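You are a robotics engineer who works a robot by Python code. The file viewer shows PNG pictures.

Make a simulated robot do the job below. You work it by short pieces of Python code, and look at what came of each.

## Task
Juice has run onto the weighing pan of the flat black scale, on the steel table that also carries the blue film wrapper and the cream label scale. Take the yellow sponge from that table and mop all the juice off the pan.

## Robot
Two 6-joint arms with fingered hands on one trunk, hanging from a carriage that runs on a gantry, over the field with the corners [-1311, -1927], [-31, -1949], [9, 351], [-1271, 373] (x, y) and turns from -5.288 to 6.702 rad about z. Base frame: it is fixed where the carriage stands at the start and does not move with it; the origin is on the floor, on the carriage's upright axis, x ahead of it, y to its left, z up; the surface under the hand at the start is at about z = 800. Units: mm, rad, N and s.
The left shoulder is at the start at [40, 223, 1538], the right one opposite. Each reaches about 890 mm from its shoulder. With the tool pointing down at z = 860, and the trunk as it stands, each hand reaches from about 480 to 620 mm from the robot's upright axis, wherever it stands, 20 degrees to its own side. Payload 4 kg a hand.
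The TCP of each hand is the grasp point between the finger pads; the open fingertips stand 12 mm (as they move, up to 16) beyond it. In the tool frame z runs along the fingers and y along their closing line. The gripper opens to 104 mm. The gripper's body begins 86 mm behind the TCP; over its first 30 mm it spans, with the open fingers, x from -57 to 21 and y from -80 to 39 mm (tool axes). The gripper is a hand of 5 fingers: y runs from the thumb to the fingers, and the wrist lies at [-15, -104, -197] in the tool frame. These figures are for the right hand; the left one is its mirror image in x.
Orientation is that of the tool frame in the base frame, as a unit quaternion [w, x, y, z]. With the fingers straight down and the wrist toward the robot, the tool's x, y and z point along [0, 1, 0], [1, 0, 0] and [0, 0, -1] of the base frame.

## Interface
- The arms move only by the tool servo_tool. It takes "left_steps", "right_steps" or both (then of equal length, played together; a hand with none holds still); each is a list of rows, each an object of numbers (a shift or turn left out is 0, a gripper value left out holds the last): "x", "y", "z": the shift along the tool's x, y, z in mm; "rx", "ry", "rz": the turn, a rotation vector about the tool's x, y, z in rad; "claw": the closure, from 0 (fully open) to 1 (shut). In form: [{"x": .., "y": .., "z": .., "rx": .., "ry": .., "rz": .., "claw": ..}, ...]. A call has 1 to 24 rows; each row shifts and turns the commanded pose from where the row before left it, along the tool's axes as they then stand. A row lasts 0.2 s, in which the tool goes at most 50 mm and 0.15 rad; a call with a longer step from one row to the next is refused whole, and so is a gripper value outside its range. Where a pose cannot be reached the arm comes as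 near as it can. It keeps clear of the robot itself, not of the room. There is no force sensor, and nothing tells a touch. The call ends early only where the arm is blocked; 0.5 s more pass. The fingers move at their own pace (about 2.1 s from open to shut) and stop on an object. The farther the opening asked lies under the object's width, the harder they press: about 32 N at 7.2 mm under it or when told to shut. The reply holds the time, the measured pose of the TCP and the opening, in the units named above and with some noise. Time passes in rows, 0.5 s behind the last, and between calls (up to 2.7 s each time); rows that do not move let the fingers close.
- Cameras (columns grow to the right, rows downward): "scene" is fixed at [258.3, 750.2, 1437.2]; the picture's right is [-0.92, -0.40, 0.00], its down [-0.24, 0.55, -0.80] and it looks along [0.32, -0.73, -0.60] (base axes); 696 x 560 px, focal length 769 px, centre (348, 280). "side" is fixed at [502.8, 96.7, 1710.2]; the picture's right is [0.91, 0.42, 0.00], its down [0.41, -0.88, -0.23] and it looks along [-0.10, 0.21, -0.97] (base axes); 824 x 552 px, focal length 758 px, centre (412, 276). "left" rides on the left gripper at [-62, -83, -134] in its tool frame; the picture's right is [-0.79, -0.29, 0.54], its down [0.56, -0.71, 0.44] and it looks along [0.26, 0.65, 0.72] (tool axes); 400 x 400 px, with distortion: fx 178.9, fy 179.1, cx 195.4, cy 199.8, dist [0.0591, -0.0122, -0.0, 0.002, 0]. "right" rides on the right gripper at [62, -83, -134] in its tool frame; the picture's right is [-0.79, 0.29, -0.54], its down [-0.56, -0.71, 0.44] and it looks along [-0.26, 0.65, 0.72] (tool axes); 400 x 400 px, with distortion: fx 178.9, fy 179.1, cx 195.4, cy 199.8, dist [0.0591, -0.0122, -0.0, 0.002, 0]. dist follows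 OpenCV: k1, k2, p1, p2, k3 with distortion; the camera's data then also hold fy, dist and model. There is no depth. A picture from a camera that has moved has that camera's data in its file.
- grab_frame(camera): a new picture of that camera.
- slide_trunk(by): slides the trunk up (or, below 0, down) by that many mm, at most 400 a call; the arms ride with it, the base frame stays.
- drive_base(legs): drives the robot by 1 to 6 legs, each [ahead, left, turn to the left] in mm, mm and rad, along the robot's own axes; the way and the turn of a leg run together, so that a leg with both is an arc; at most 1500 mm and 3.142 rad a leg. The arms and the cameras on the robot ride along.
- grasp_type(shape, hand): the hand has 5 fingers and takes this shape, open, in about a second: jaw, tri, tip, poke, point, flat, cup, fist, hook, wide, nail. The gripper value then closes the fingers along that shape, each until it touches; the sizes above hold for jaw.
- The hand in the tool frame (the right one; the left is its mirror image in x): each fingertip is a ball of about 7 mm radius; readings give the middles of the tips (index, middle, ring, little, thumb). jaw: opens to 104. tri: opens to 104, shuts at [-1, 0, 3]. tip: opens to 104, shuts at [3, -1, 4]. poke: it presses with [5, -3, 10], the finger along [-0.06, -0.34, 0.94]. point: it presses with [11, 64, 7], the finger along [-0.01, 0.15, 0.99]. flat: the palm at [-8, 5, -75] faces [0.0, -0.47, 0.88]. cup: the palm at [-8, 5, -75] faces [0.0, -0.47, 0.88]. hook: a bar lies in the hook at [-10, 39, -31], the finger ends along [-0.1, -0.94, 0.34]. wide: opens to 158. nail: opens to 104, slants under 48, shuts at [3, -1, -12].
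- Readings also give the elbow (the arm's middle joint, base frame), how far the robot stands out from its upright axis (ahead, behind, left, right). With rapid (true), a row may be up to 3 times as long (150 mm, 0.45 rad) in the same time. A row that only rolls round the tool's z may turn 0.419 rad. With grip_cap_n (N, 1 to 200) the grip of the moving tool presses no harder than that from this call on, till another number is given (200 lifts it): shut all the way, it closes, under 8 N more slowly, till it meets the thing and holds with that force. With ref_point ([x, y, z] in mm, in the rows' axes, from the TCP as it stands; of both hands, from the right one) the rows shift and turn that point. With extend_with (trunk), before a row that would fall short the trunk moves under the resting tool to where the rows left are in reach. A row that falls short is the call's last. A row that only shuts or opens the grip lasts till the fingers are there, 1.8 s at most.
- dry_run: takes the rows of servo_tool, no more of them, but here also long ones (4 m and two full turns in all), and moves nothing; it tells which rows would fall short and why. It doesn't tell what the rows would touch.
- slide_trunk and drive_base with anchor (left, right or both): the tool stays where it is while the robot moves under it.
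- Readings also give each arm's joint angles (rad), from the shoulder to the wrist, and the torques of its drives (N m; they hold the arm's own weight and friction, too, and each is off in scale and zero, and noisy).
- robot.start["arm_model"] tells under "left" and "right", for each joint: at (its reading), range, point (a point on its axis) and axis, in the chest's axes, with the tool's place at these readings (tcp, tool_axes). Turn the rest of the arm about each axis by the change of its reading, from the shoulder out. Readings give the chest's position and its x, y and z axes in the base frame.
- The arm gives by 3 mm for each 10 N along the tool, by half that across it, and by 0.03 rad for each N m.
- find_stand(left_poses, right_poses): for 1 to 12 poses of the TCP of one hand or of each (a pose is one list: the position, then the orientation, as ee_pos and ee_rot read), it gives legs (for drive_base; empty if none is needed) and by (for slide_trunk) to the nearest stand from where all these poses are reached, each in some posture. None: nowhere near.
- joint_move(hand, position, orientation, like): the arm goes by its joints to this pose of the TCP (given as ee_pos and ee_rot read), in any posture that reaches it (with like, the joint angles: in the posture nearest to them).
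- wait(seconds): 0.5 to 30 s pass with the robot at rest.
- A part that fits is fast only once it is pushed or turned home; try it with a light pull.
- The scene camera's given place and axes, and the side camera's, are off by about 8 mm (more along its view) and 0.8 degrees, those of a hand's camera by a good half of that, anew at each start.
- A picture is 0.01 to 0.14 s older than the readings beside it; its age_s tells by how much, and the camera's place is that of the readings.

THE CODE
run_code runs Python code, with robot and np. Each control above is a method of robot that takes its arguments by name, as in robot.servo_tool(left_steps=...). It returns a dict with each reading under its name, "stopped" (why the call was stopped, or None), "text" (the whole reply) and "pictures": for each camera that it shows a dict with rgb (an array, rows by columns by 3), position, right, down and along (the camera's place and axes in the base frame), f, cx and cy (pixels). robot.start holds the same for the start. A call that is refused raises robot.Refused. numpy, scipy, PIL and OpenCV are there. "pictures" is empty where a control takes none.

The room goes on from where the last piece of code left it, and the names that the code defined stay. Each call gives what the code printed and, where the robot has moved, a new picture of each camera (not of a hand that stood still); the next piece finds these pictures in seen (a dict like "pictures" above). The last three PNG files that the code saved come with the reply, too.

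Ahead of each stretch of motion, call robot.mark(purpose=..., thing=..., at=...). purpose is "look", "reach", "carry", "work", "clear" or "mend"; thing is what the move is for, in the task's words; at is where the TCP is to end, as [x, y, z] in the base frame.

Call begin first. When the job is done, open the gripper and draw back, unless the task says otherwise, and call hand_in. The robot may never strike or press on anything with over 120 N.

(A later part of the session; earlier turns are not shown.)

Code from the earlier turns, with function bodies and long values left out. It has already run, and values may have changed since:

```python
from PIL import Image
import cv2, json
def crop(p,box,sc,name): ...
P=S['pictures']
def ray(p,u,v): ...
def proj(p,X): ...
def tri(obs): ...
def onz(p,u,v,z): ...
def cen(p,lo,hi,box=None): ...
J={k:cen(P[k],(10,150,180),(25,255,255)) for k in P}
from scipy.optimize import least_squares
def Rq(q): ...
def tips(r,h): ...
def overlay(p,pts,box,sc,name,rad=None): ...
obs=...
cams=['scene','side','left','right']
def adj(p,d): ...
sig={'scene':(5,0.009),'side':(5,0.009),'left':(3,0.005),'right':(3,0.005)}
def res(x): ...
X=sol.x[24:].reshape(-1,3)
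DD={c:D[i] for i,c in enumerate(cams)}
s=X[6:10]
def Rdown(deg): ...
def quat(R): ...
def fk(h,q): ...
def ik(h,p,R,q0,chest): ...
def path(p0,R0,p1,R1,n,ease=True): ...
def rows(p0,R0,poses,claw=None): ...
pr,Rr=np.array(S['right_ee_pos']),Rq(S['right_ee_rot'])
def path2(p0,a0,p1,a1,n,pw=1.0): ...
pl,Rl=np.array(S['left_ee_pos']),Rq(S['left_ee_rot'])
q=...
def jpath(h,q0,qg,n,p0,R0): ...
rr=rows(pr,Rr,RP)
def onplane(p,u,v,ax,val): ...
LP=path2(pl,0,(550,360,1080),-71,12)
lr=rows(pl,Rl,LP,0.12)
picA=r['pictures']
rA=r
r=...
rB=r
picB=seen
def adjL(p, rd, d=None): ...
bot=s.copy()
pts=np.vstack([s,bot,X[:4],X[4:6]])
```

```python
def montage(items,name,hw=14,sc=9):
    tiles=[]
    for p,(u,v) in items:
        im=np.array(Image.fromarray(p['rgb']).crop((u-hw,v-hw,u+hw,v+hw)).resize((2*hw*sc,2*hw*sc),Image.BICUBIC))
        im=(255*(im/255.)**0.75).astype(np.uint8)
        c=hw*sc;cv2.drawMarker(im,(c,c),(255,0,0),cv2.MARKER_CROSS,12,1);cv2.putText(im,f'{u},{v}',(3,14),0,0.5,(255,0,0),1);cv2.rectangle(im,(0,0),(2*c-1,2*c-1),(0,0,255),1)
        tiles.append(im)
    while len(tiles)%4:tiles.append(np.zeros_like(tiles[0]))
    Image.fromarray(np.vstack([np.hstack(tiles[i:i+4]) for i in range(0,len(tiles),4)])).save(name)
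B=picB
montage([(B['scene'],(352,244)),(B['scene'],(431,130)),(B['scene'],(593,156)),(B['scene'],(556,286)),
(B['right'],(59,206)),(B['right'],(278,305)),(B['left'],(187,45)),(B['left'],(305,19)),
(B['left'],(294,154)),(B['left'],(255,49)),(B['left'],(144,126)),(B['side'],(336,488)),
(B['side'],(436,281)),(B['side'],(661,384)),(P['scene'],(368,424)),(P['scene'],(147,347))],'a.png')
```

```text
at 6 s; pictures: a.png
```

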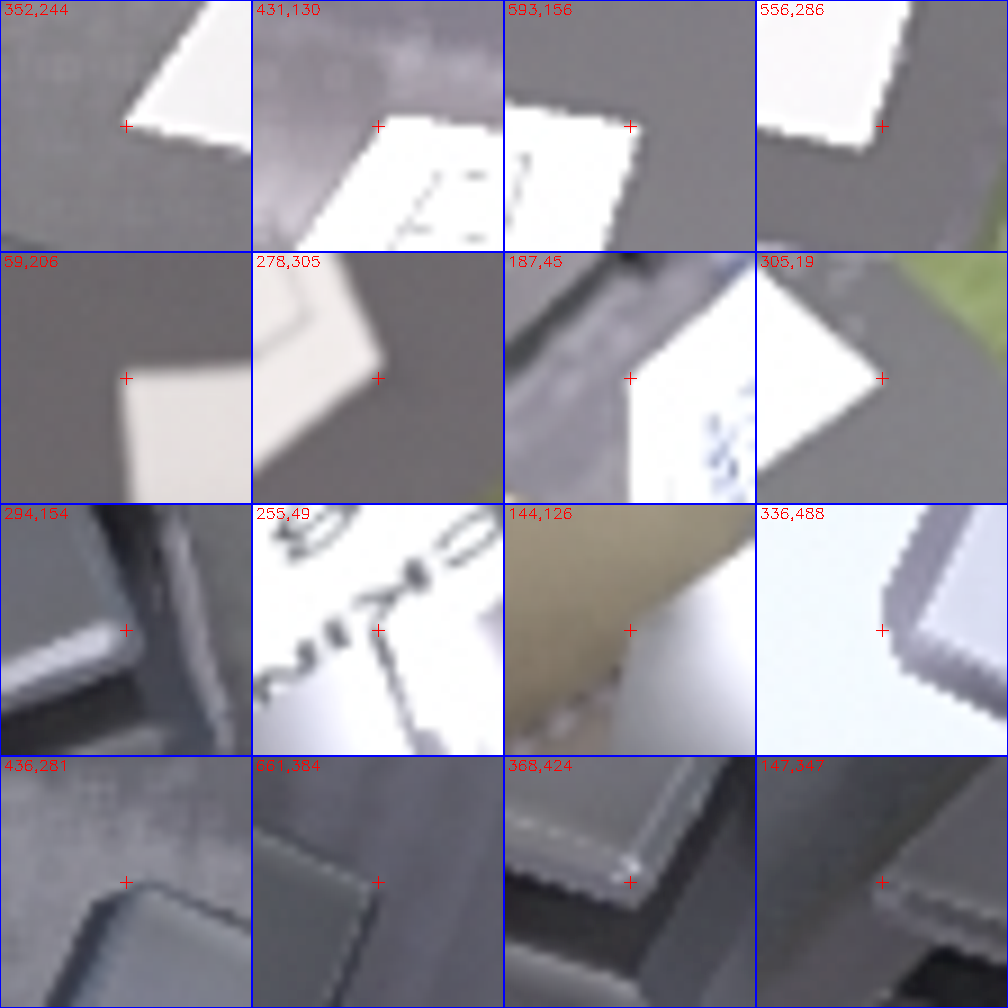

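```python
views={'scene':(P['scene'],'scene',np.eye(3)),'side':(P['side'],'side',np.eye(3)),
'left':(P['left'],'left',Rl),'right':(P['right'],'right',Rr),
'leftB':(B['left'],'left',Rq(rB['left_ee_rot'])),'rightB':(B['right'],'right',Rq(rB['right_ee_rot']))}
def jc(p):
    c,st,m=cen(p,(10,150,180),(25,255,255));return m
masks={'scene':J['scene'][2],'side':jc(B['side']),'left':J['left'][2],'right':J['right'][2],'leftB':jc(B['left'])}
def planecen(p,m,z=880):
    cs,_=cv2.findContours(m.astype(np.uint8),cv2.RETR_EXTERNAL,cv2.CHAIN_APPROX_NONE)
    W=np.array([onz(p,u+.5,v+.5,z) for u,v in cs[0][:,0]],np.float32)
    M=cv2.moments(W[:,:2].copy());return tuple(proj(p,[M['m10']/M['m00'],M['m01']/M['m00'],z]))
obs['J']={k:planecen(views[k][0],masks[k]) for k in masks}
obs['A']={'scene':(368,421.7),'side':(437.5,282.7),'left':(274.4,208.5),'leftB':(292.5,152.5)}
obs['B']={'scene':(148,347),'side':(659.7,385),'left':(225,141.6),'right':(82.5,130.7)}
obs['C']['leftB']=(144,126)
obs['D']={'scene':(448,286),'side':(339.8,488.5),'leftB':(254.5,49.5)}
obs['paper']={'scene':(351.7,243.7),'right':(232.5,303),'rightB':(58.2,205)}
obs['s2']['leftB']=(247.5,225.6);obs['s3']['leftB']=(279.6,276.9)
obs['p2']={'scene':(431.7,128.5),'leftB':(186.7,44.5)}
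obs['p3']={'scene':(594.3,156),'rightB':(278.8,303)}
obs['p4']={'scene':(554.8,288.7),'leftB':(305.2,19)}
def BA():
    names=list(obs);vn=list(views);hv=[v for v in vn if v not in('scene','side')]
    X0=np.array([tri([(views[c][0],*uv) for c,uv in obs[n].items()])[0] for n in names])
    nv=24+6*len(hv)
    def mk(x):
        D=dict(zip(cams,x[:24].reshape(4,6)));E=dict(zip(hv,x[24:nv].reshape(-1,6)));Q={}
        for v,(p,c,R) in views.items():
            Q[v]=adj(p,np.r_[R@D[c][:3],R@D[c][3:]]+E.get(v,0))
        return D,E,Q,dict(zip(names,x[nv:].reshape(-1,3)))
    def res(x):
        D,E,Q,X=mk(x);r=[]
        for c in cams:r+=list(D[c][:3]/sig[c][0])+list(D[c][3:]/sig[c][1])
        for v in hv:r+=list(E[v][:3]/0.7)+list(E[v][3:]/0.002)
        for n in names:
            for c,uv in obs[n].items():r+=list((proj(Q[c],X[n])-uv)/0.8)
        z=np.array([X[n][2] for n in 'ABCD']);r+=list((z-z.mean())/.5);r.append((X['J'][2]-z.mean()-1)/1)
        z=np.array([X['s%d'%i][2] for i in(1,2,3,4)]);r+=list((z-z.mean())/.5)
        z=np.array([X[n][2] for n in('paper','p2','p3','p4')]);r+=list((z-z.mean())/.5);r.append((z.mean()-800.5)/4)
        return np.array(r)
    sol=least_squares(res,np.r_[np.zeros(nv),X0.ravel()],x_scale='jac')
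    D,E,Q,X=mk(sol.x);sd=np.sqrt(np.diag(np.linalg.inv(sol.jac.T@sol.jac)))[nv:].reshape(-1,3)
    print('chi2',2*sol.cost,len(sol.fun)-len(sol.x))
    for c in cams:print(c,D[c].round(4))
    for n,s_ in zip(names,sd):print(n,X[n].round(1),s_.round(1),{c:(proj(Q[c],X[n])-uv).round(1).tolist() for c,uv in obs[n].items()})
    return D,Q,X
DT,Q,XX=BA()
s=np.array([XX['s%d'%i] for i in(1,2,3,4)]);print('sponge centre',s.mean(0),[ (float(np.linalg.norm(s[i]-s[(i+1)%4]).round(1)),float(np.degrees(np.arctan2(*(s[i]-s[(i+1)%4])[[1,0]])).round(1))) for i in range(4)])
for z in (795,800,805): print(z,onz(Q['scene'],130+500/5,400+657/5,z),onz(Q['leftB'],180+620/8,210+668/8,z))
print('top front mid',(s[2]+s[3])/2)
```

```text
chi2 42.403183670927255 61
scene [ 3.2734 11.7554  5.2872 -0.0055 -0.0016  0.0004]
side [ 1.6317 -0.9341 -4.7683 -0.004  -0.0012 -0.0084]
left [-0.3224  7.3169  0.5319 -0.0024  0.001  -0.0012]
right [ 1.2715 -4.6519  1.0218  0.0029  0.0026 -0.0056]
A [454.2 273.4 879.4] [1.3 1.4 2.4] {'scene': [0.8, -0.3], 'side': [0.2, 0.2], 'left': [0.2, -0.0], 'leftB': [-0.0, 1.0]}
B [718.8 269.4 879.2] [1.9 1.7 2.4] {'scene': [-0.2, -0.2], 'side': [-0.3, 0.4], 'left': [-0.5, 0.1], 'right': [-0.3, -0.1]}
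C [716.3  26.9 879.3] [2.2 2.3 2.4] {'scene': [-0.5, 0.4], 'left': [0.1, -0.0], 'right': [0.4, 0.2], 'leftB': [0.5, -0.1]}
D [451.2  29.  879.1] [1.6 2.  2.4] {'scene': [0.1, -0.4], 'side': [0.1, -0.2], 'leftB': [-0.1, -0.1]}
paper [ 640.1 -111.1  802.9] [2.1 2.1 2.5] {'scene': [-0.1, 0.1], 'right': [0.3, -0.1], 'rightB': [-0.1, 0.2]}
J [585.5 150.3 880. ] [1.5 1.6 2.5] {'scene': [0.1, 0.2], 'side': [0.0, -0.2], 'left': [0.3, -0.1], 'right': [-0.1, 0.3], 'leftB': [-1.0, -0.1]}
s1 [611.8 348.4 832.8] [1.7 1.6 2.8] {'scene': [0.6, 0.2], 'side': [0.4, -0.0], 'left': [-0.6, -0.8]}
s2 [523.  317.9 832.9] [1.4 1.5 2.8] {'scene': [-0.7, 0.4], 'side': [0.1, 0.3], 'left': [-0.3, -0.2], 'leftB': [0.9, -0.8]}
s3 [502.2 379.2 832.8] [1.4 1.5 2.8] {'scene': [-0.4, 0.1], 'side': [-0.2, -0.5], 'left': [0.0, 0.7], 'leftB': [-0.2, -0.6]}
s4 [590.9 409.2 832.8] [1.7 1.6 2.8] {'scene': [-0.2, -0.0], 'side': [-0.3, 0.1], 'left': [-0.3, 0.0]}
p2 [ 657.6 -532.5  802.9] [3.4 6.  2.5] {'scene': [0.3, -0.2], 'leftB': [0.1, 0.9]}
p3 [ 356.  -543.2  802.9] [2.8 5.  2.5] {'scene': [0.5, -0.1], 'rightB': [-0.5, -0.3]}
p4 [ 341.1 -123.1  802.8] [2.  3.3 2.5] {'scene': [-0.3, -0.2], 'leftB': [0.4, -0.1]}
sponge centre [556.97619678 363.65953215 832.8468685 ] [(93.9, 18.9), (64.7, -71.2), (93.7, -161.3), (64.3, 108.9)]
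795 [551.9 389.  795. ] [538.  390.1 795. ]
800 [549.6 391.9 800. ] [536.6 390.5 800. ]
805 [547.4 394.8 805. ] [535.1 391.  805. ]
top front mid [546.55353839 394.17738369 832.82455533]
at 6 s; pictures: none, as the robot has not moved
```

```python
def cur(r,h='left'):return np.array(r[h+'_ee_pos']),Rq(r[h+'_ee_rot'])
def show(r):
    for k in('stopped','t','left_ee_pos','left_ee_rot','left_gripper_width','left_fingertips','left_joint torques','chest position'):print(k,r[k])
p,R=cur(rB);Rg=Rdown(-71.1)
G0=np.array([552.3,362.1,823.5])
poses=[(np.array([551.5,361.5,885]),Rg),(np.array([552.3,362.1,855]),Rg),(np.array([552.3,362.1,833]),Rg),(G0,Rg)]
st=rows(p,R,poses,[0.12,0.14,0.17,0.2])+[{'claw':0.55}]
robot.mark(purpose="reach",thing="yellow sponge",at=G0.tolist())
r=robot.servo_tool(left_steps=st,grip_cap_n=16)
show(r);rC=r
```

```text
stopped None
t 8.2
left_ee_pos [551.8, 362.2, 823.5]
left_ee_rot [0.001, 0.987, 0.162, 0.0]
left_gripper_width 40.1
left_fingertips [[-7.9, 26.9, 4.1], [10.2, 27.5, 2.2], [27.7, 28.5, -0.1], [48.0, 26.2, -12.3], [-0.4, -23.0, 2.7]]
left_joint torques [13.8, 4.81, -0.33, 8.64, 0.01, -0.05, -0.04]
chest position [-0.0, -0.4, 1368.8]
at 8 s; pictures: scene, left, side
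```

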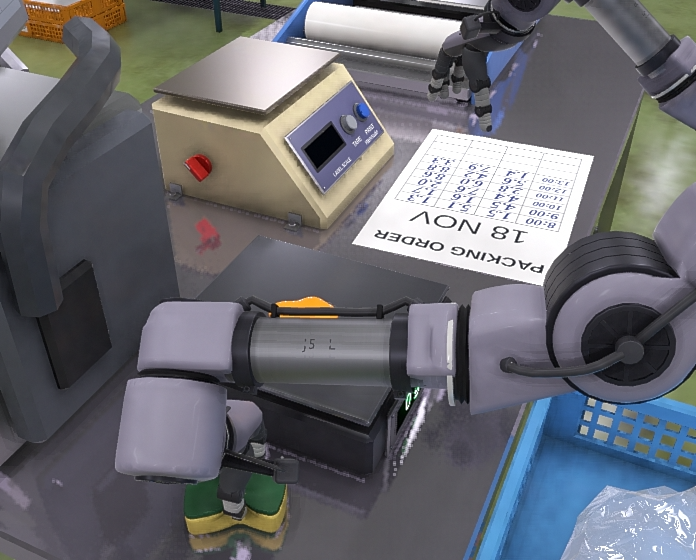

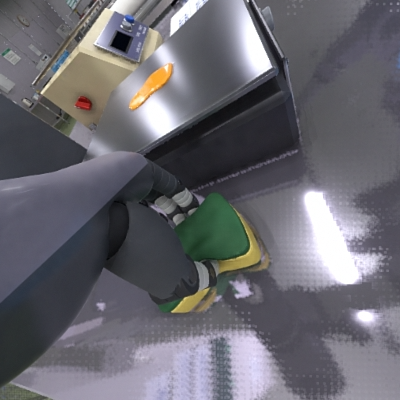

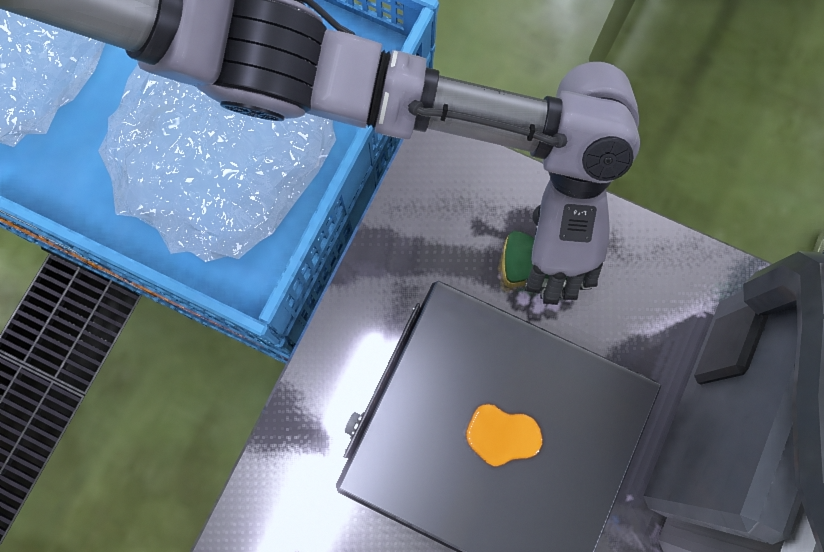

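```python
picC=seen
crop(seen['scene'],(160,420,320,560),6,'a.png');crop(seen['left'],(130,160,300,330),6,'b.png');crop(seen['side'],(480,200,630,330),6,'c.png')
```

```text
at 8 s; pictures: a.png, b.png, c.png
```

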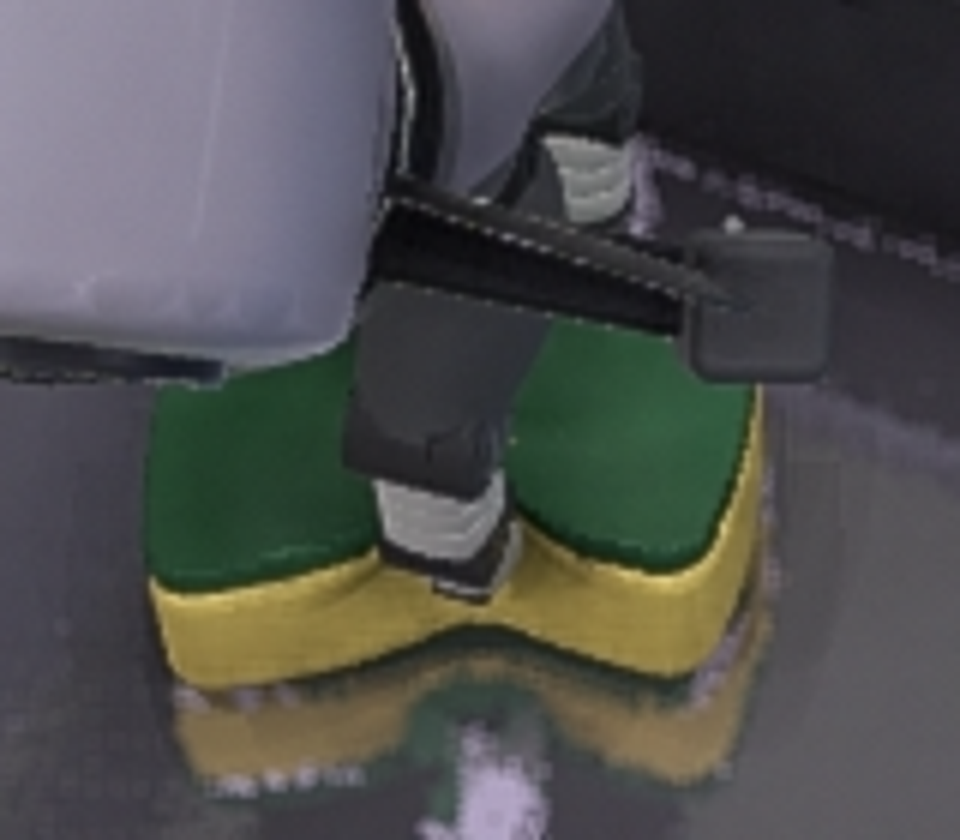

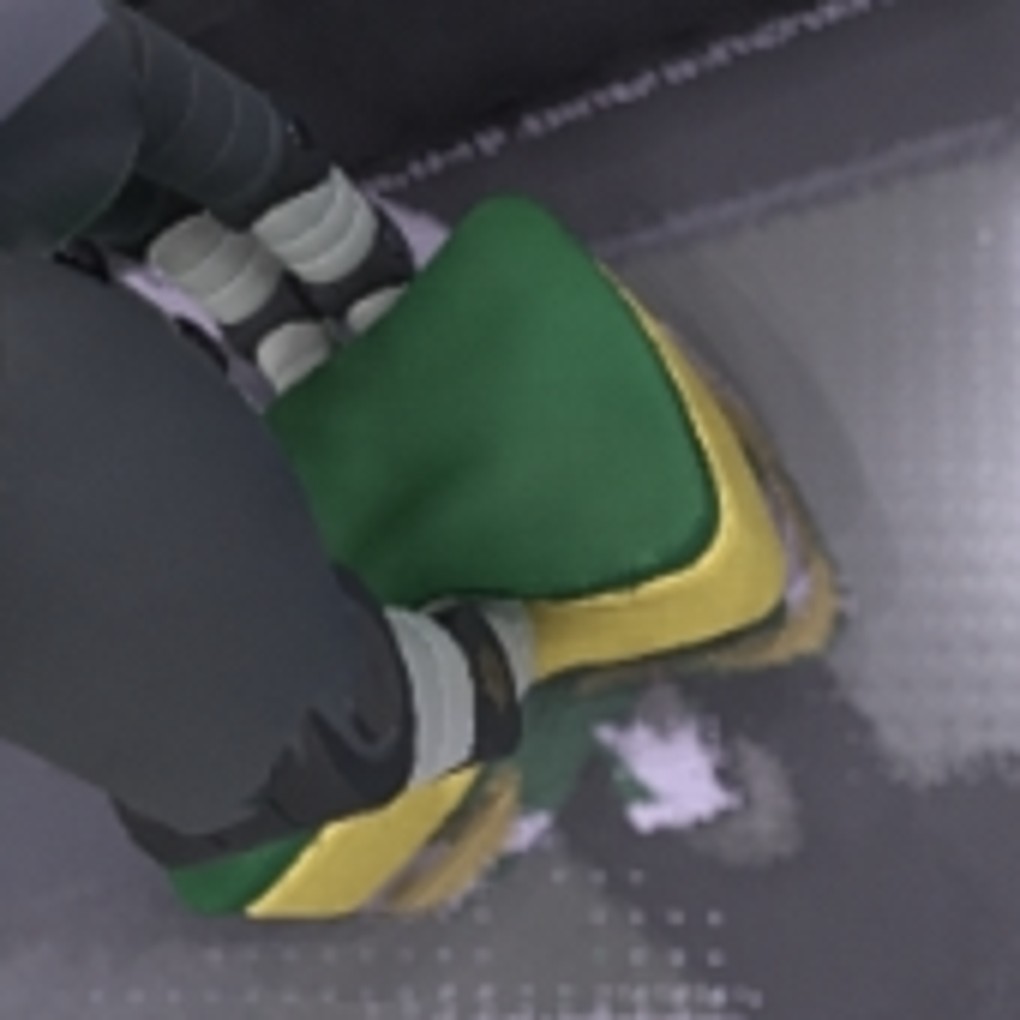

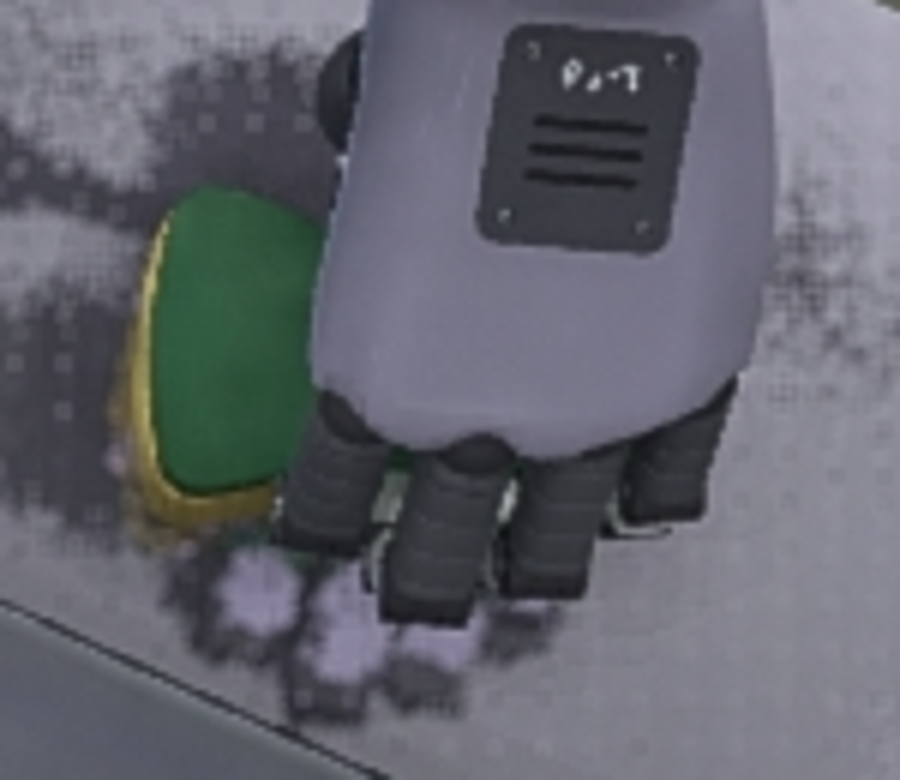

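```python
cs,_=cv2.findContours(masks['side'].astype(np.uint8),cv2.RETR_EXTERNAL,cv2.CHAIN_APPROX_NONE)
JW=np.array([onz(Q['side'],u+.5,v+.5,880) for u,v in cs[0][:,0]])
ex,ey=Rg[:,0],Rg[:,1];Jc=XX['J']
u=(JW-Jc)@ex;v=(JW-Jc)@ey;print('puddle along sponge',u.min(),u.max(),'along stroke',v.min(),v.max())
mid=Jc+ex*((u.min()+u.max())/2-5);mid[2]=0
W0=mid+ey*(v.min()-33);W0[2]=898.5;print(mid,W0)
p,R=cur(rC)
f=[0,0.01,0.05,0.18,0.4,0.65,0.86,0.97,1,1];zz=[838,868,902,924,932,929,918,908,902,898.5]
poses=[(np.r_[(G0+(W0-G0)*a)[:2],z],Rg) for a,z in zip(f,zz)]
st=rows(p,R,poses)
robot.mark(purpose="carry",thing="yellow sponge",at=W0.round(1).tolist())
r=robot.servo_tool(left_steps=st);show(r);rD=r
```

```text
puddle along sponge -38.01952188591206 41.404574333231366 along stroke -30.073069401844066 32.037048506532905
[582.34002357 149.27710082   0.        ] [561.90955777 208.94960832 898.5       ]
stopped None
t 10.7
left_ee_pos [563.0, 207.5, 897.7]
left_ee_rot [0.0, 0.987, 0.162, 0.001]
left_gripper_width 42.1
left_fingertips [[-7.9, 27.6, 4.4], [9.5, 26.7, 4.1], [27.9, 23.3, 0.0], [48.7, 22.2, -12.5], [0.4, -33.0, 3.9]]
left_joint torques [11.85, 0.57, -0.2, 8.46, 0.0, 0.45, -0.09]
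chest position [0.1, -0.2, 1368.8]
at 11 s; pictures: scene, left, side
```

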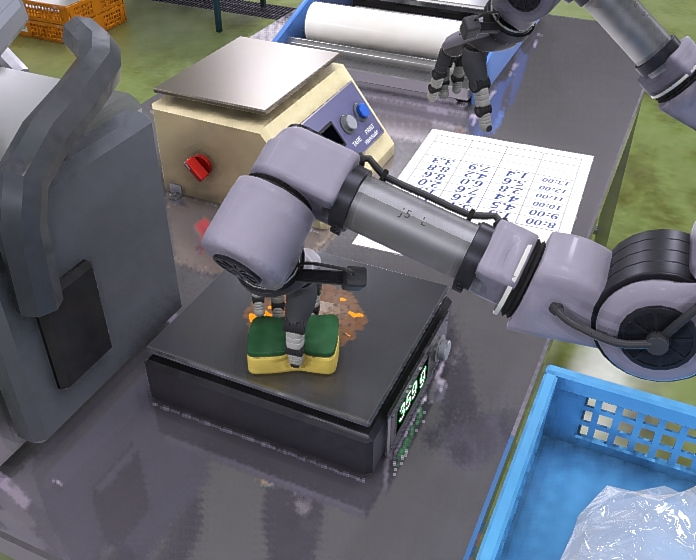

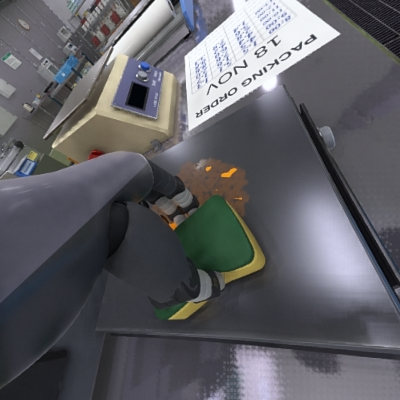

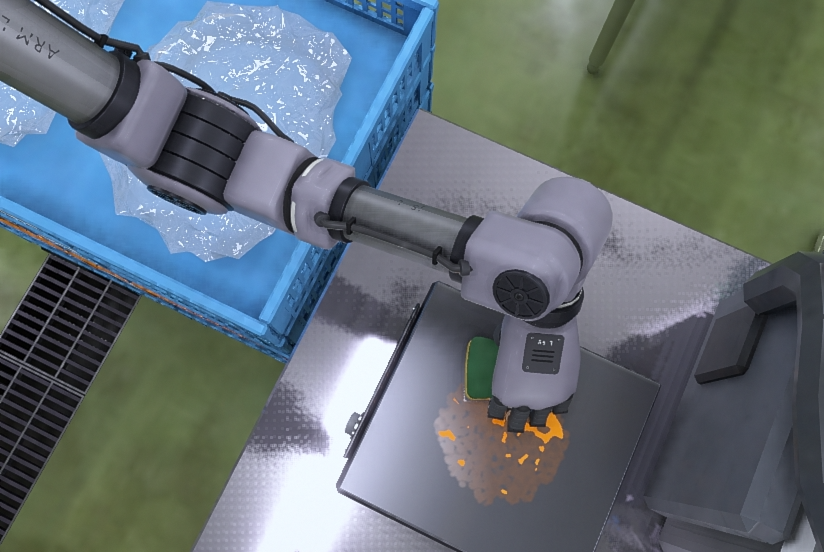

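```python
picD=seen
crop(seen['scene'],(210,250,450,440),4,'a.png');crop(seen['left'],(130,130,300,330),5,'b.png')
def topview(p,name=None,z=879.5,x0=430,x1=740,y0=5,y1=295,sc=3):
    xs=np.arange(x0,x1,1/sc);ys=np.arange(y1,y0,-1/sc);Xg,Yg=np.meshgrid(xs,ys)
    d=np.stack([Xg,Yg,np.full_like(Xg,z)],-1)-p['position']
    x,y,w=d@p['right'],d@p['down'],d@p['along'];x=x/w;y=y/w
    if 'dist' in p:
        k1,k2,p1,p2,k3=p['dist'];r2=x*x+y*y;g=1+k1*r2+k2*r2*r2
        x,y=x*g+2*p1*x*y+p2*(r2+2*x*x),y*g+p1*(r2+2*y*y)+2*p2*x*y
    im=cv2.remap(p['rgb'],(p['f']*x+p['cx']-.5).astype(np.float32),(p['f']*y+p['cy']-.5).astype(np.float32),cv2.INTER_CUBIC)
    if name:
        o=im.copy()
        for gx in range(450,x1,50):
            cv2.line(o,((gx-x0)*sc,0),((gx-x0)*sc,12),(255,0,0),1);cv2.putText(o,str(gx),((gx-x0)*sc-14,26),0,.5,(255,0,0),1)
            for gy in range(50,y1,50):cv2.drawMarker(o,((gx-x0)*sc,(y1-gy)*sc),(0,255,255),cv2.MARKER_CROSS,5,1)
        for gy in range(50,y1,50):cv2.putText(o,str(gy),(2,(y1-gy)*sc+5),0,.5,(255,0,0),1)
        Image.fromarray(o).save(name)
    return im
def fix(p,c):return adj(p,DT[c])
topview(fix(seen['side'],'side'),'c.png');
```

```text
at 11 s; pictures: a.png, b.png, c.png
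```

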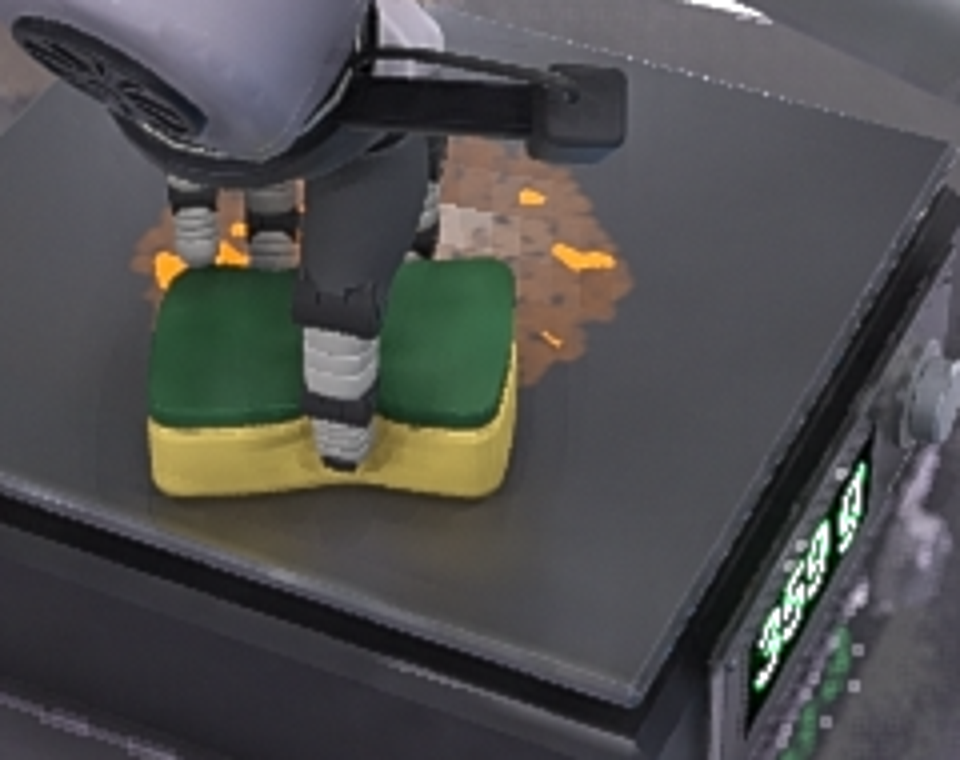

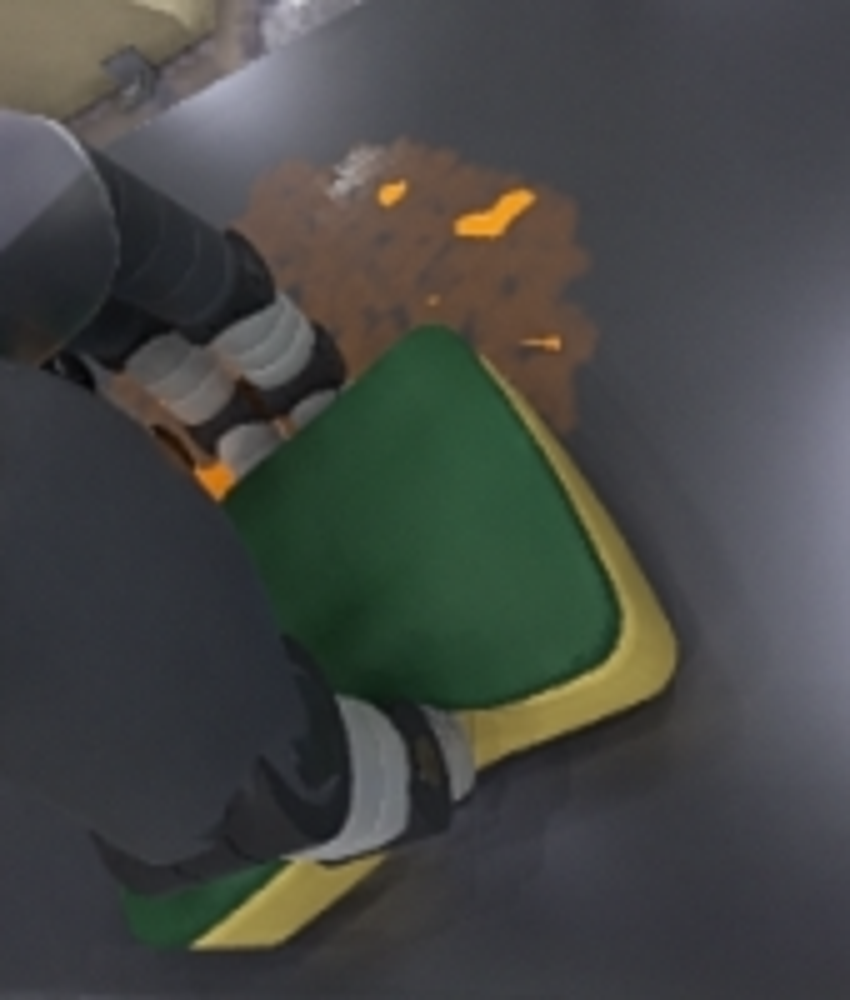

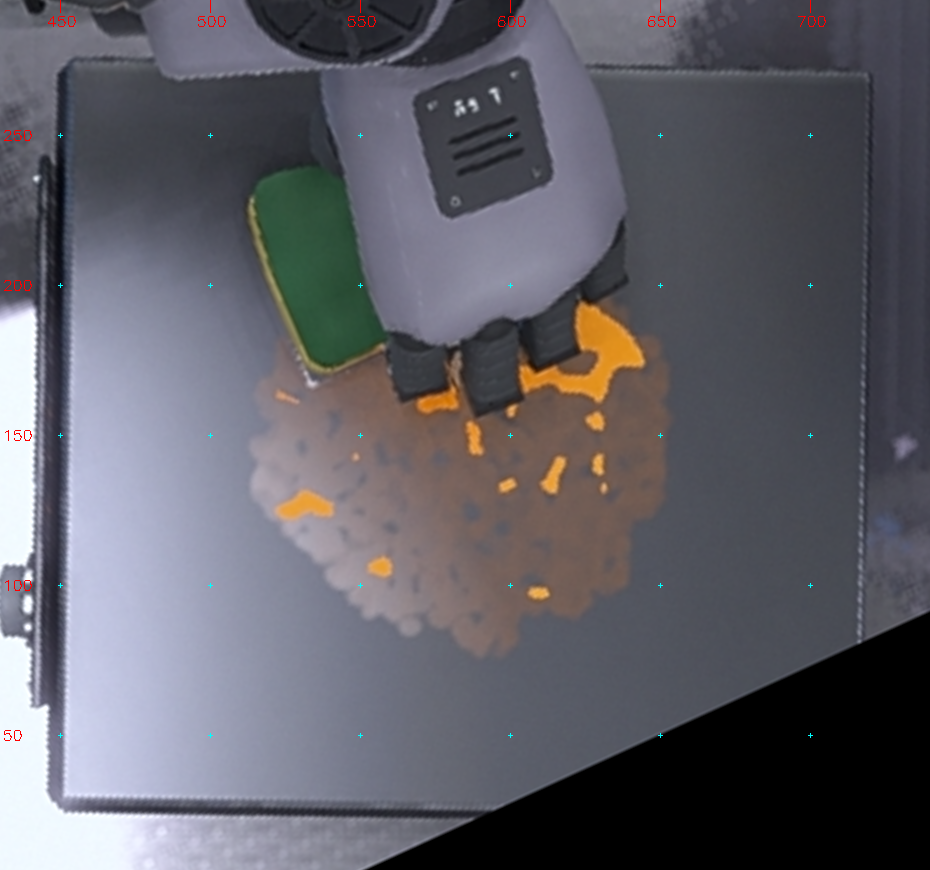

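```python
C0=np.array([583,148,0.])
def UV(u,v,z=897.3):  # TCP for a sponge centre at (u,v) from the film's middle
    p=C0+ex*(u-5)+ey*(v+2);p[2]=z;return p
def uv_of(p):d=np.array(p)-C0;return d@ex+5,d@ey-2
p,R=cur(rD);print(uv_of(p))
way=[(-5,-64),(-14,-60),(-22,-54),(-28,-46),(-31,-36),(-32,-26),(-32,-16),(-32,-6),(-32,4),(-32,14)]
poses=[(UV(*w),Rg) for w in way]
robot.mark(purpose="work",thing="juice on the weighing pan",at=poses[-1][0].round(1).tolist())
r=robot.servo_tool(left_steps=rows(p,R,poses));show(r);rE=r
g=robot.grab_frame(camera='side');topview(fix(g['pictures']['side'],'side'),'c.png');
g=robot.grab_frame(camera='scene');crop(g['pictures']['scene'],(210,250,450,440),4,'a.png')
```

```text
(np.float64(5.351379206238993), np.float64(-64.77042721420193))
stopped None
t 13.2
left_ee_pos [553.6, 121.8, 899.2]
left_ee_rot [-0.002, 0.986, 0.167, 0.001]
left_gripper_width 42.1
left_fingertips [[-7.9, 27.6, 4.4], [9.5, 26.7, 4.1], [27.9, 23.3, 0.0], [48.7, 22.2, -12.5], [-0.2, -34.4, 3.2]]
left_joint torques [11.92, -1.72, -0.38, 8.48, 0.14, 0.36, -0.03]
chest position [0.2, -0.4, 1368.8]
at 14 s; pictures: scene, left, side, c.png, a.png
```

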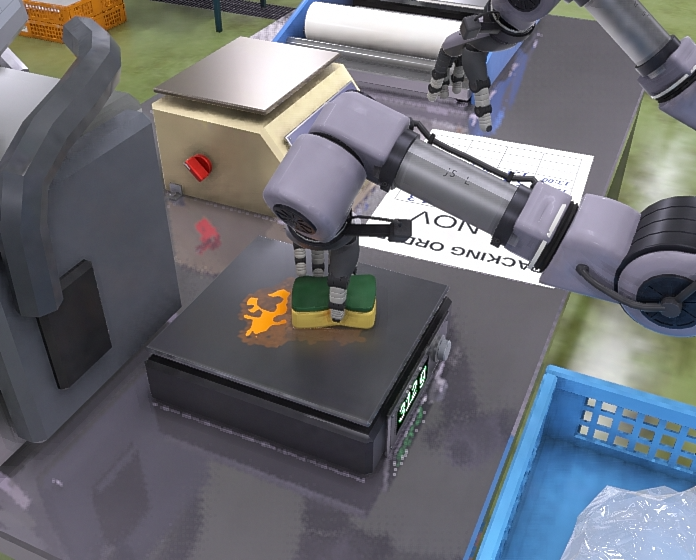

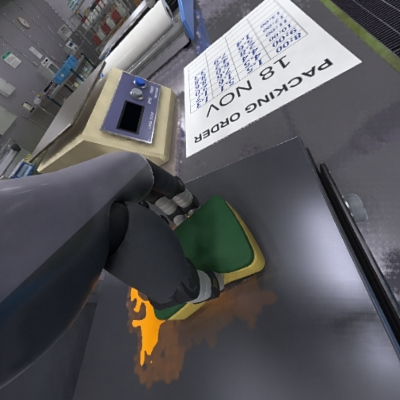

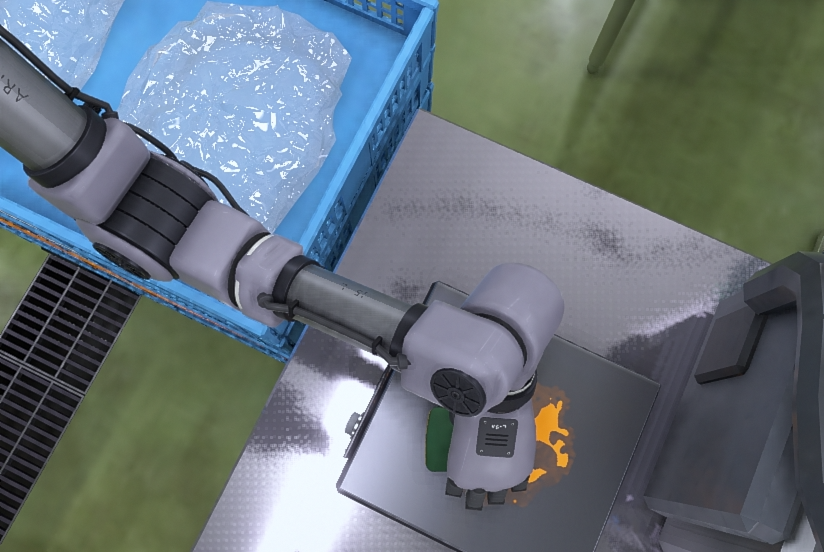

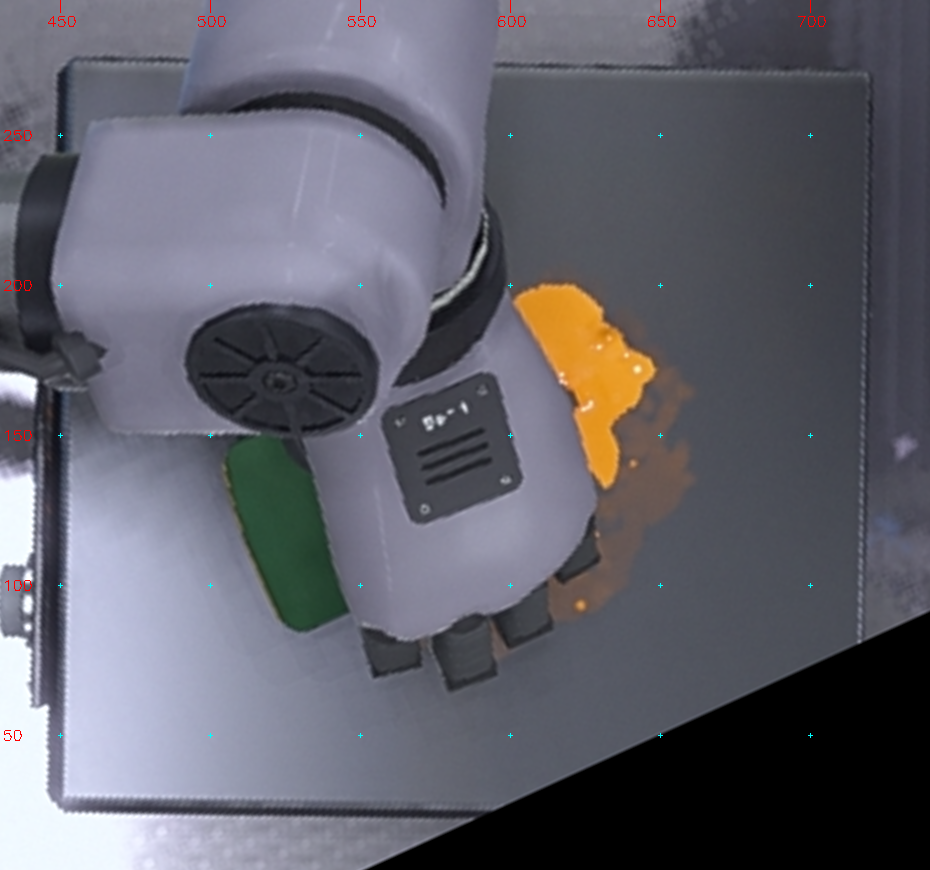

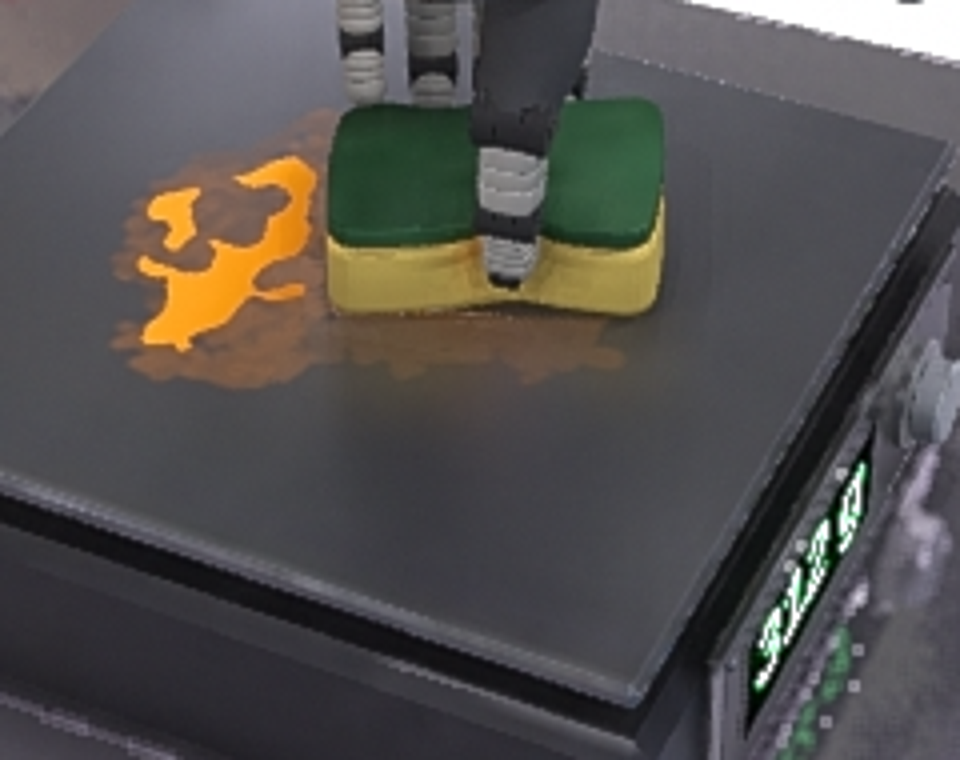

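```python
from scipy.interpolate import splprep,splev
def smooth(way,step):
    w=np.array(way,float);tck,_=splprep(w.T,s=0,k=min(3,len(w)-1));d=np.array(splev(np.linspace(0,1,600),tck)).T
    L=np.r_[0,np.cumsum(np.linalg.norm(np.diff(d,axis=0),axis=1))];n=int(np.ceil(L[-1]/step))
    return [(np.interp(l,L,d[:,0]),np.interp(l,L,d[:,1])) for l in np.linspace(0,L[-1],n+1)[1:]]
last=poses[-1][0]
way=smooth([(-32,14),(-29,36),(-12,53),(15,56),(36,46),(44,20),(44,-15),(42,-45)],9)
print(len(way))
poses=[(UV(*w,z=896.3),Rg) for w in way]
robot.mark(purpose="work",thing="juice on the weighing pan",at=poses[-1][0].round(1).tolist())
r=robot.servo_tool(left_steps=rows(last,Rg,poses));show(r);rF=r;last=poses[-1][0];print(last)
g=robot.grab_frame(camera='side');topview(fix(g['pictures']['side'],'side'),'c.png');
g=robot.grab_frame(camera='scene');crop(g['pictures']['scene'],(190,230,450,440),4,'a.png')
```

```text
22
stopped None
t 18.7
left_ee_pos [604.7, 202.1, 897.0]
left_ee_rot [0.0, 0.986, 0.167, 0.002]
left_gripper_width 41.9
left_fingertips [[-7.9, 27.6, 4.4], [9.5, 26.7, 4.1], [27.9, 23.3, 0.0], [48.7, 22.2, -12.5], [-0.2, -33.6, 3.1]]
left_joint torques [14.28, 1.92, -0.11, 7.64, -0.6, 0.07, -0.13]
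chest position [0.2, -0.4, 1368.8]
[604.07670929 200.6666149  896.3       ]
at 19 s; pictures: scene, left, side, c.png, a.png
```

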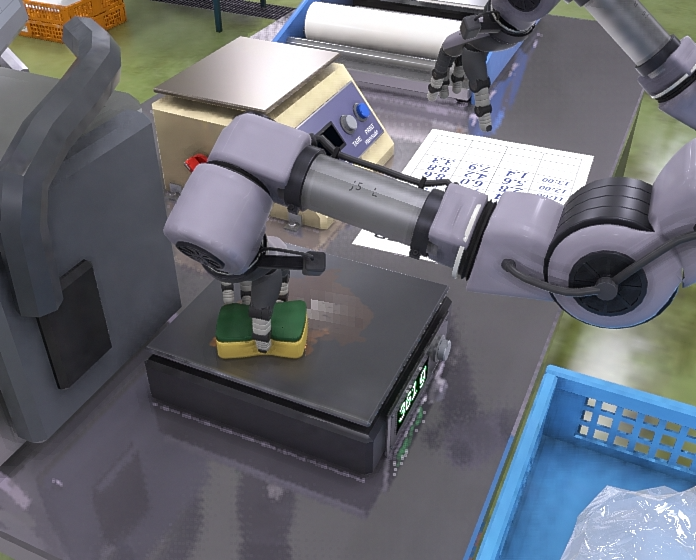

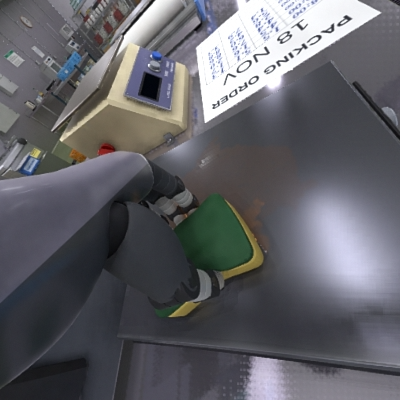

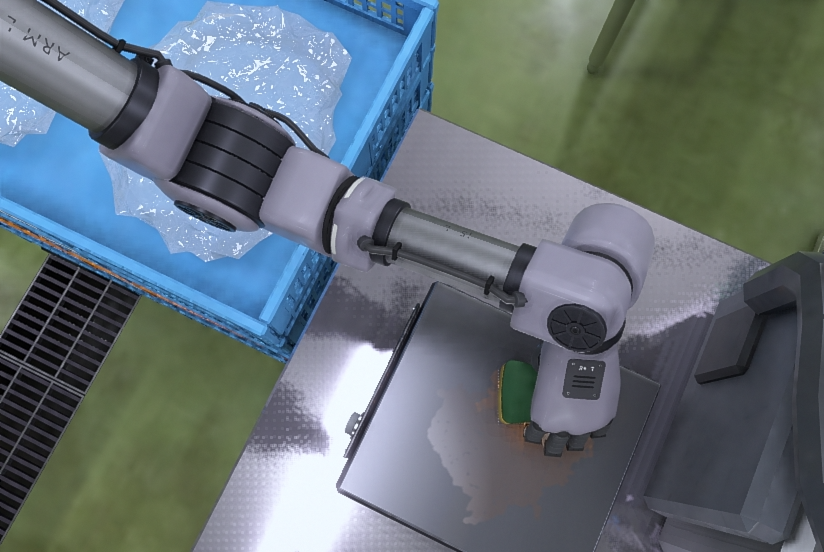

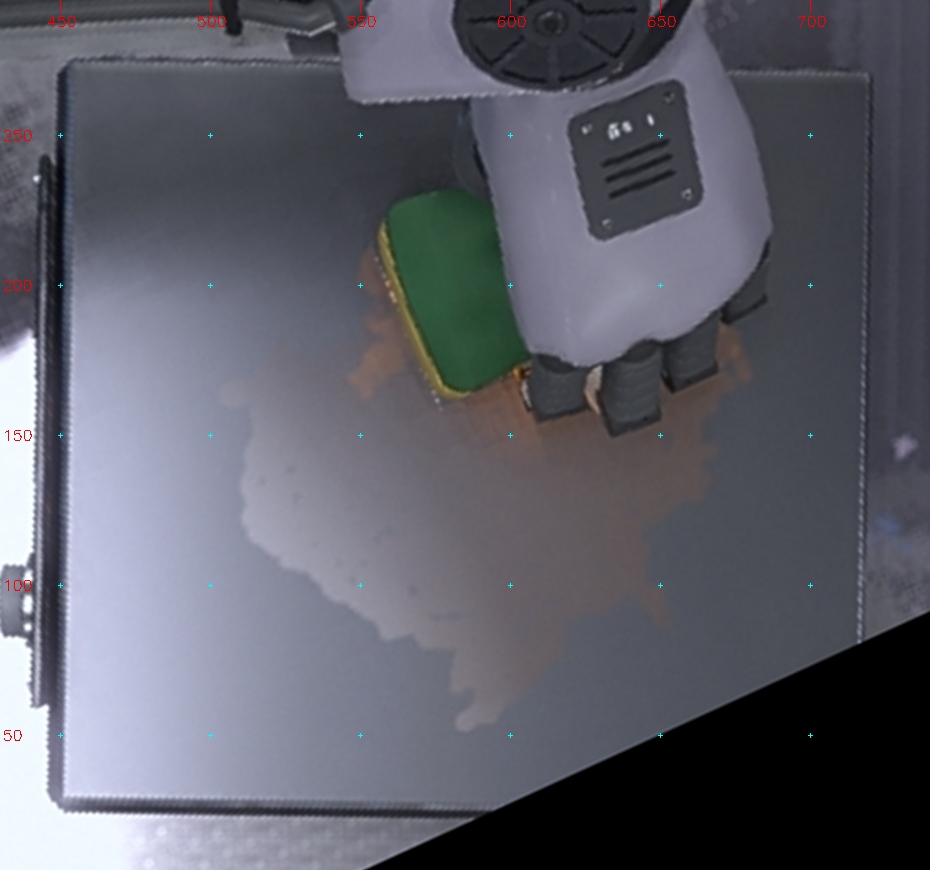

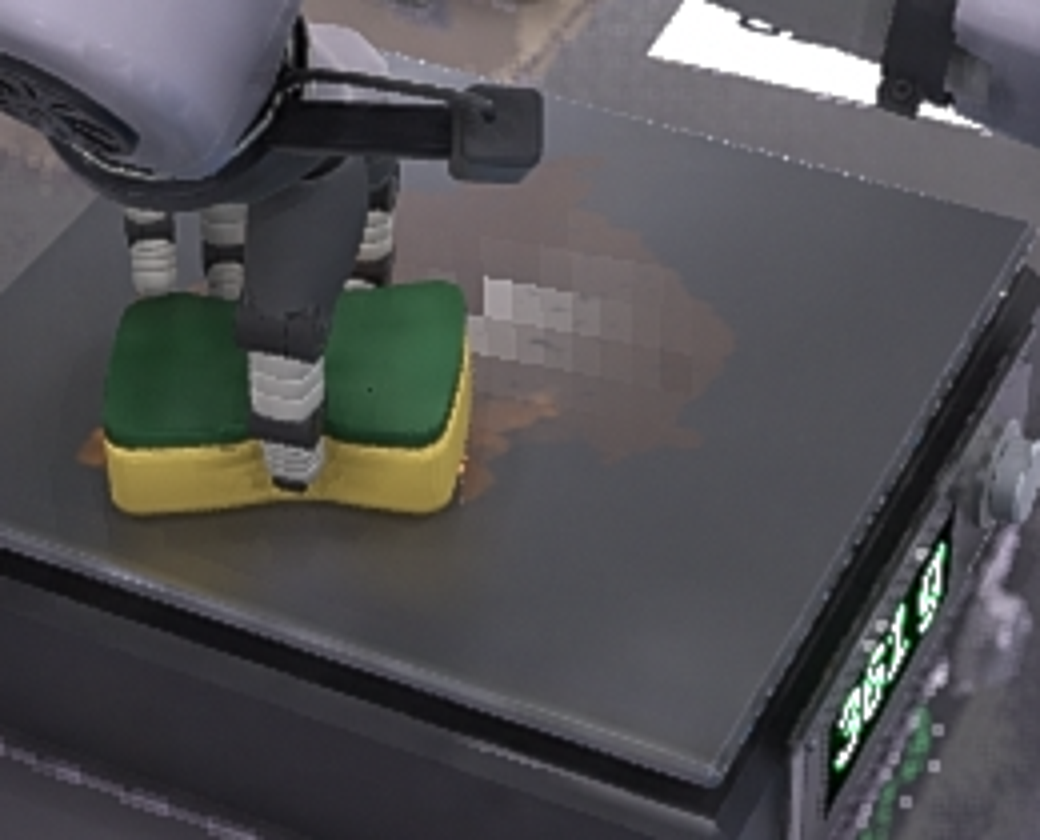

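```python
g1=robot.grab_frame(camera='side');g2=robot.grab_frame(camera='scene');print(g2['t'])
topview(fix(g1['pictures']['side'],'side'),'a.png');topview(fix(g2['pictures']['scene'],'scene'),'b.png')
q=onz(Q['scene'],210,343.7,879.5);print(q,(q-C0)@ex,(q-C0)@ey)
way=smooth([(42,-45),(60,-50),(70,-35),(68,0),(60,35),(38,57),(0,66),(-28,62),(-40,35),(-43,0),(-40,-35),(-22,-54),(3,-50),(12,-20),(12,25)],12)
print(len(way))
poses=[(UV(*w,z=894.8),Rg) for w in way]
PP=np.array([p for p,_ in poses]);print(PP.min(0),PP.max(0))
sub=poses[1::2]
print(robot.dry_run(left_steps=rows(last,Rg,sub))['text'])
```

```text
Traceback (most recent call last):
  File "code22", line 2, in <module>
    g1=robot.grab_frame(camera='side');g2=robot.grab_frame(camera='scene');print(g2['t'])
                                                                                 ~~^^^^^
KeyError: 't'
at 19 s; pictures: none, as the robot has not moved
```

```python
topview(fix(g1['pictures']['side'],'side'),'a.png');topview(fix(g2['pictures']['scene'],'scene'),'b.png')
q=onz(Q['scene'],210,343.7,879.5);print(q,(q-C0)@ex,(q-C0)@ey)
way=smooth([(42,-45),(60,-50),(70,-35),(68,0),(60,35),(38,57),(0,66),(-28,62),(-40,35),(-43,0),(-40,-35),(-22,-54),(3,-50),(12,-20),(12,25)],12)
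print(len(way))
poses=[(UV(*w,z=894.8),Rg) for w in way]
PP=np.array([p for p,_ in poses]);print(PP.min(0),PP.max(0))
sub=poses[1::2]
print(robot.dry_run(left_steps=rows(last,Rg,sub))['text'])
```

```text
[658.7 237.8 879.5] 100.70644581743906 -60.43791666511364
37
[529.72682189  75.95804527 894.8       ] [647.32047882 210.11252938 894.8       ]
every row is in reach
left fingertips at the last pose, as now bent (base frame): [[594.0, 107.0, 890.0], [611.0, 114.0, 890.0], [626.0, 124.0, 894.0], [645.0, 132.0, 906.0], [581.0, 168.0, 892.0]]
at 19 s; pictures: scene, side, a.png, b.png
```

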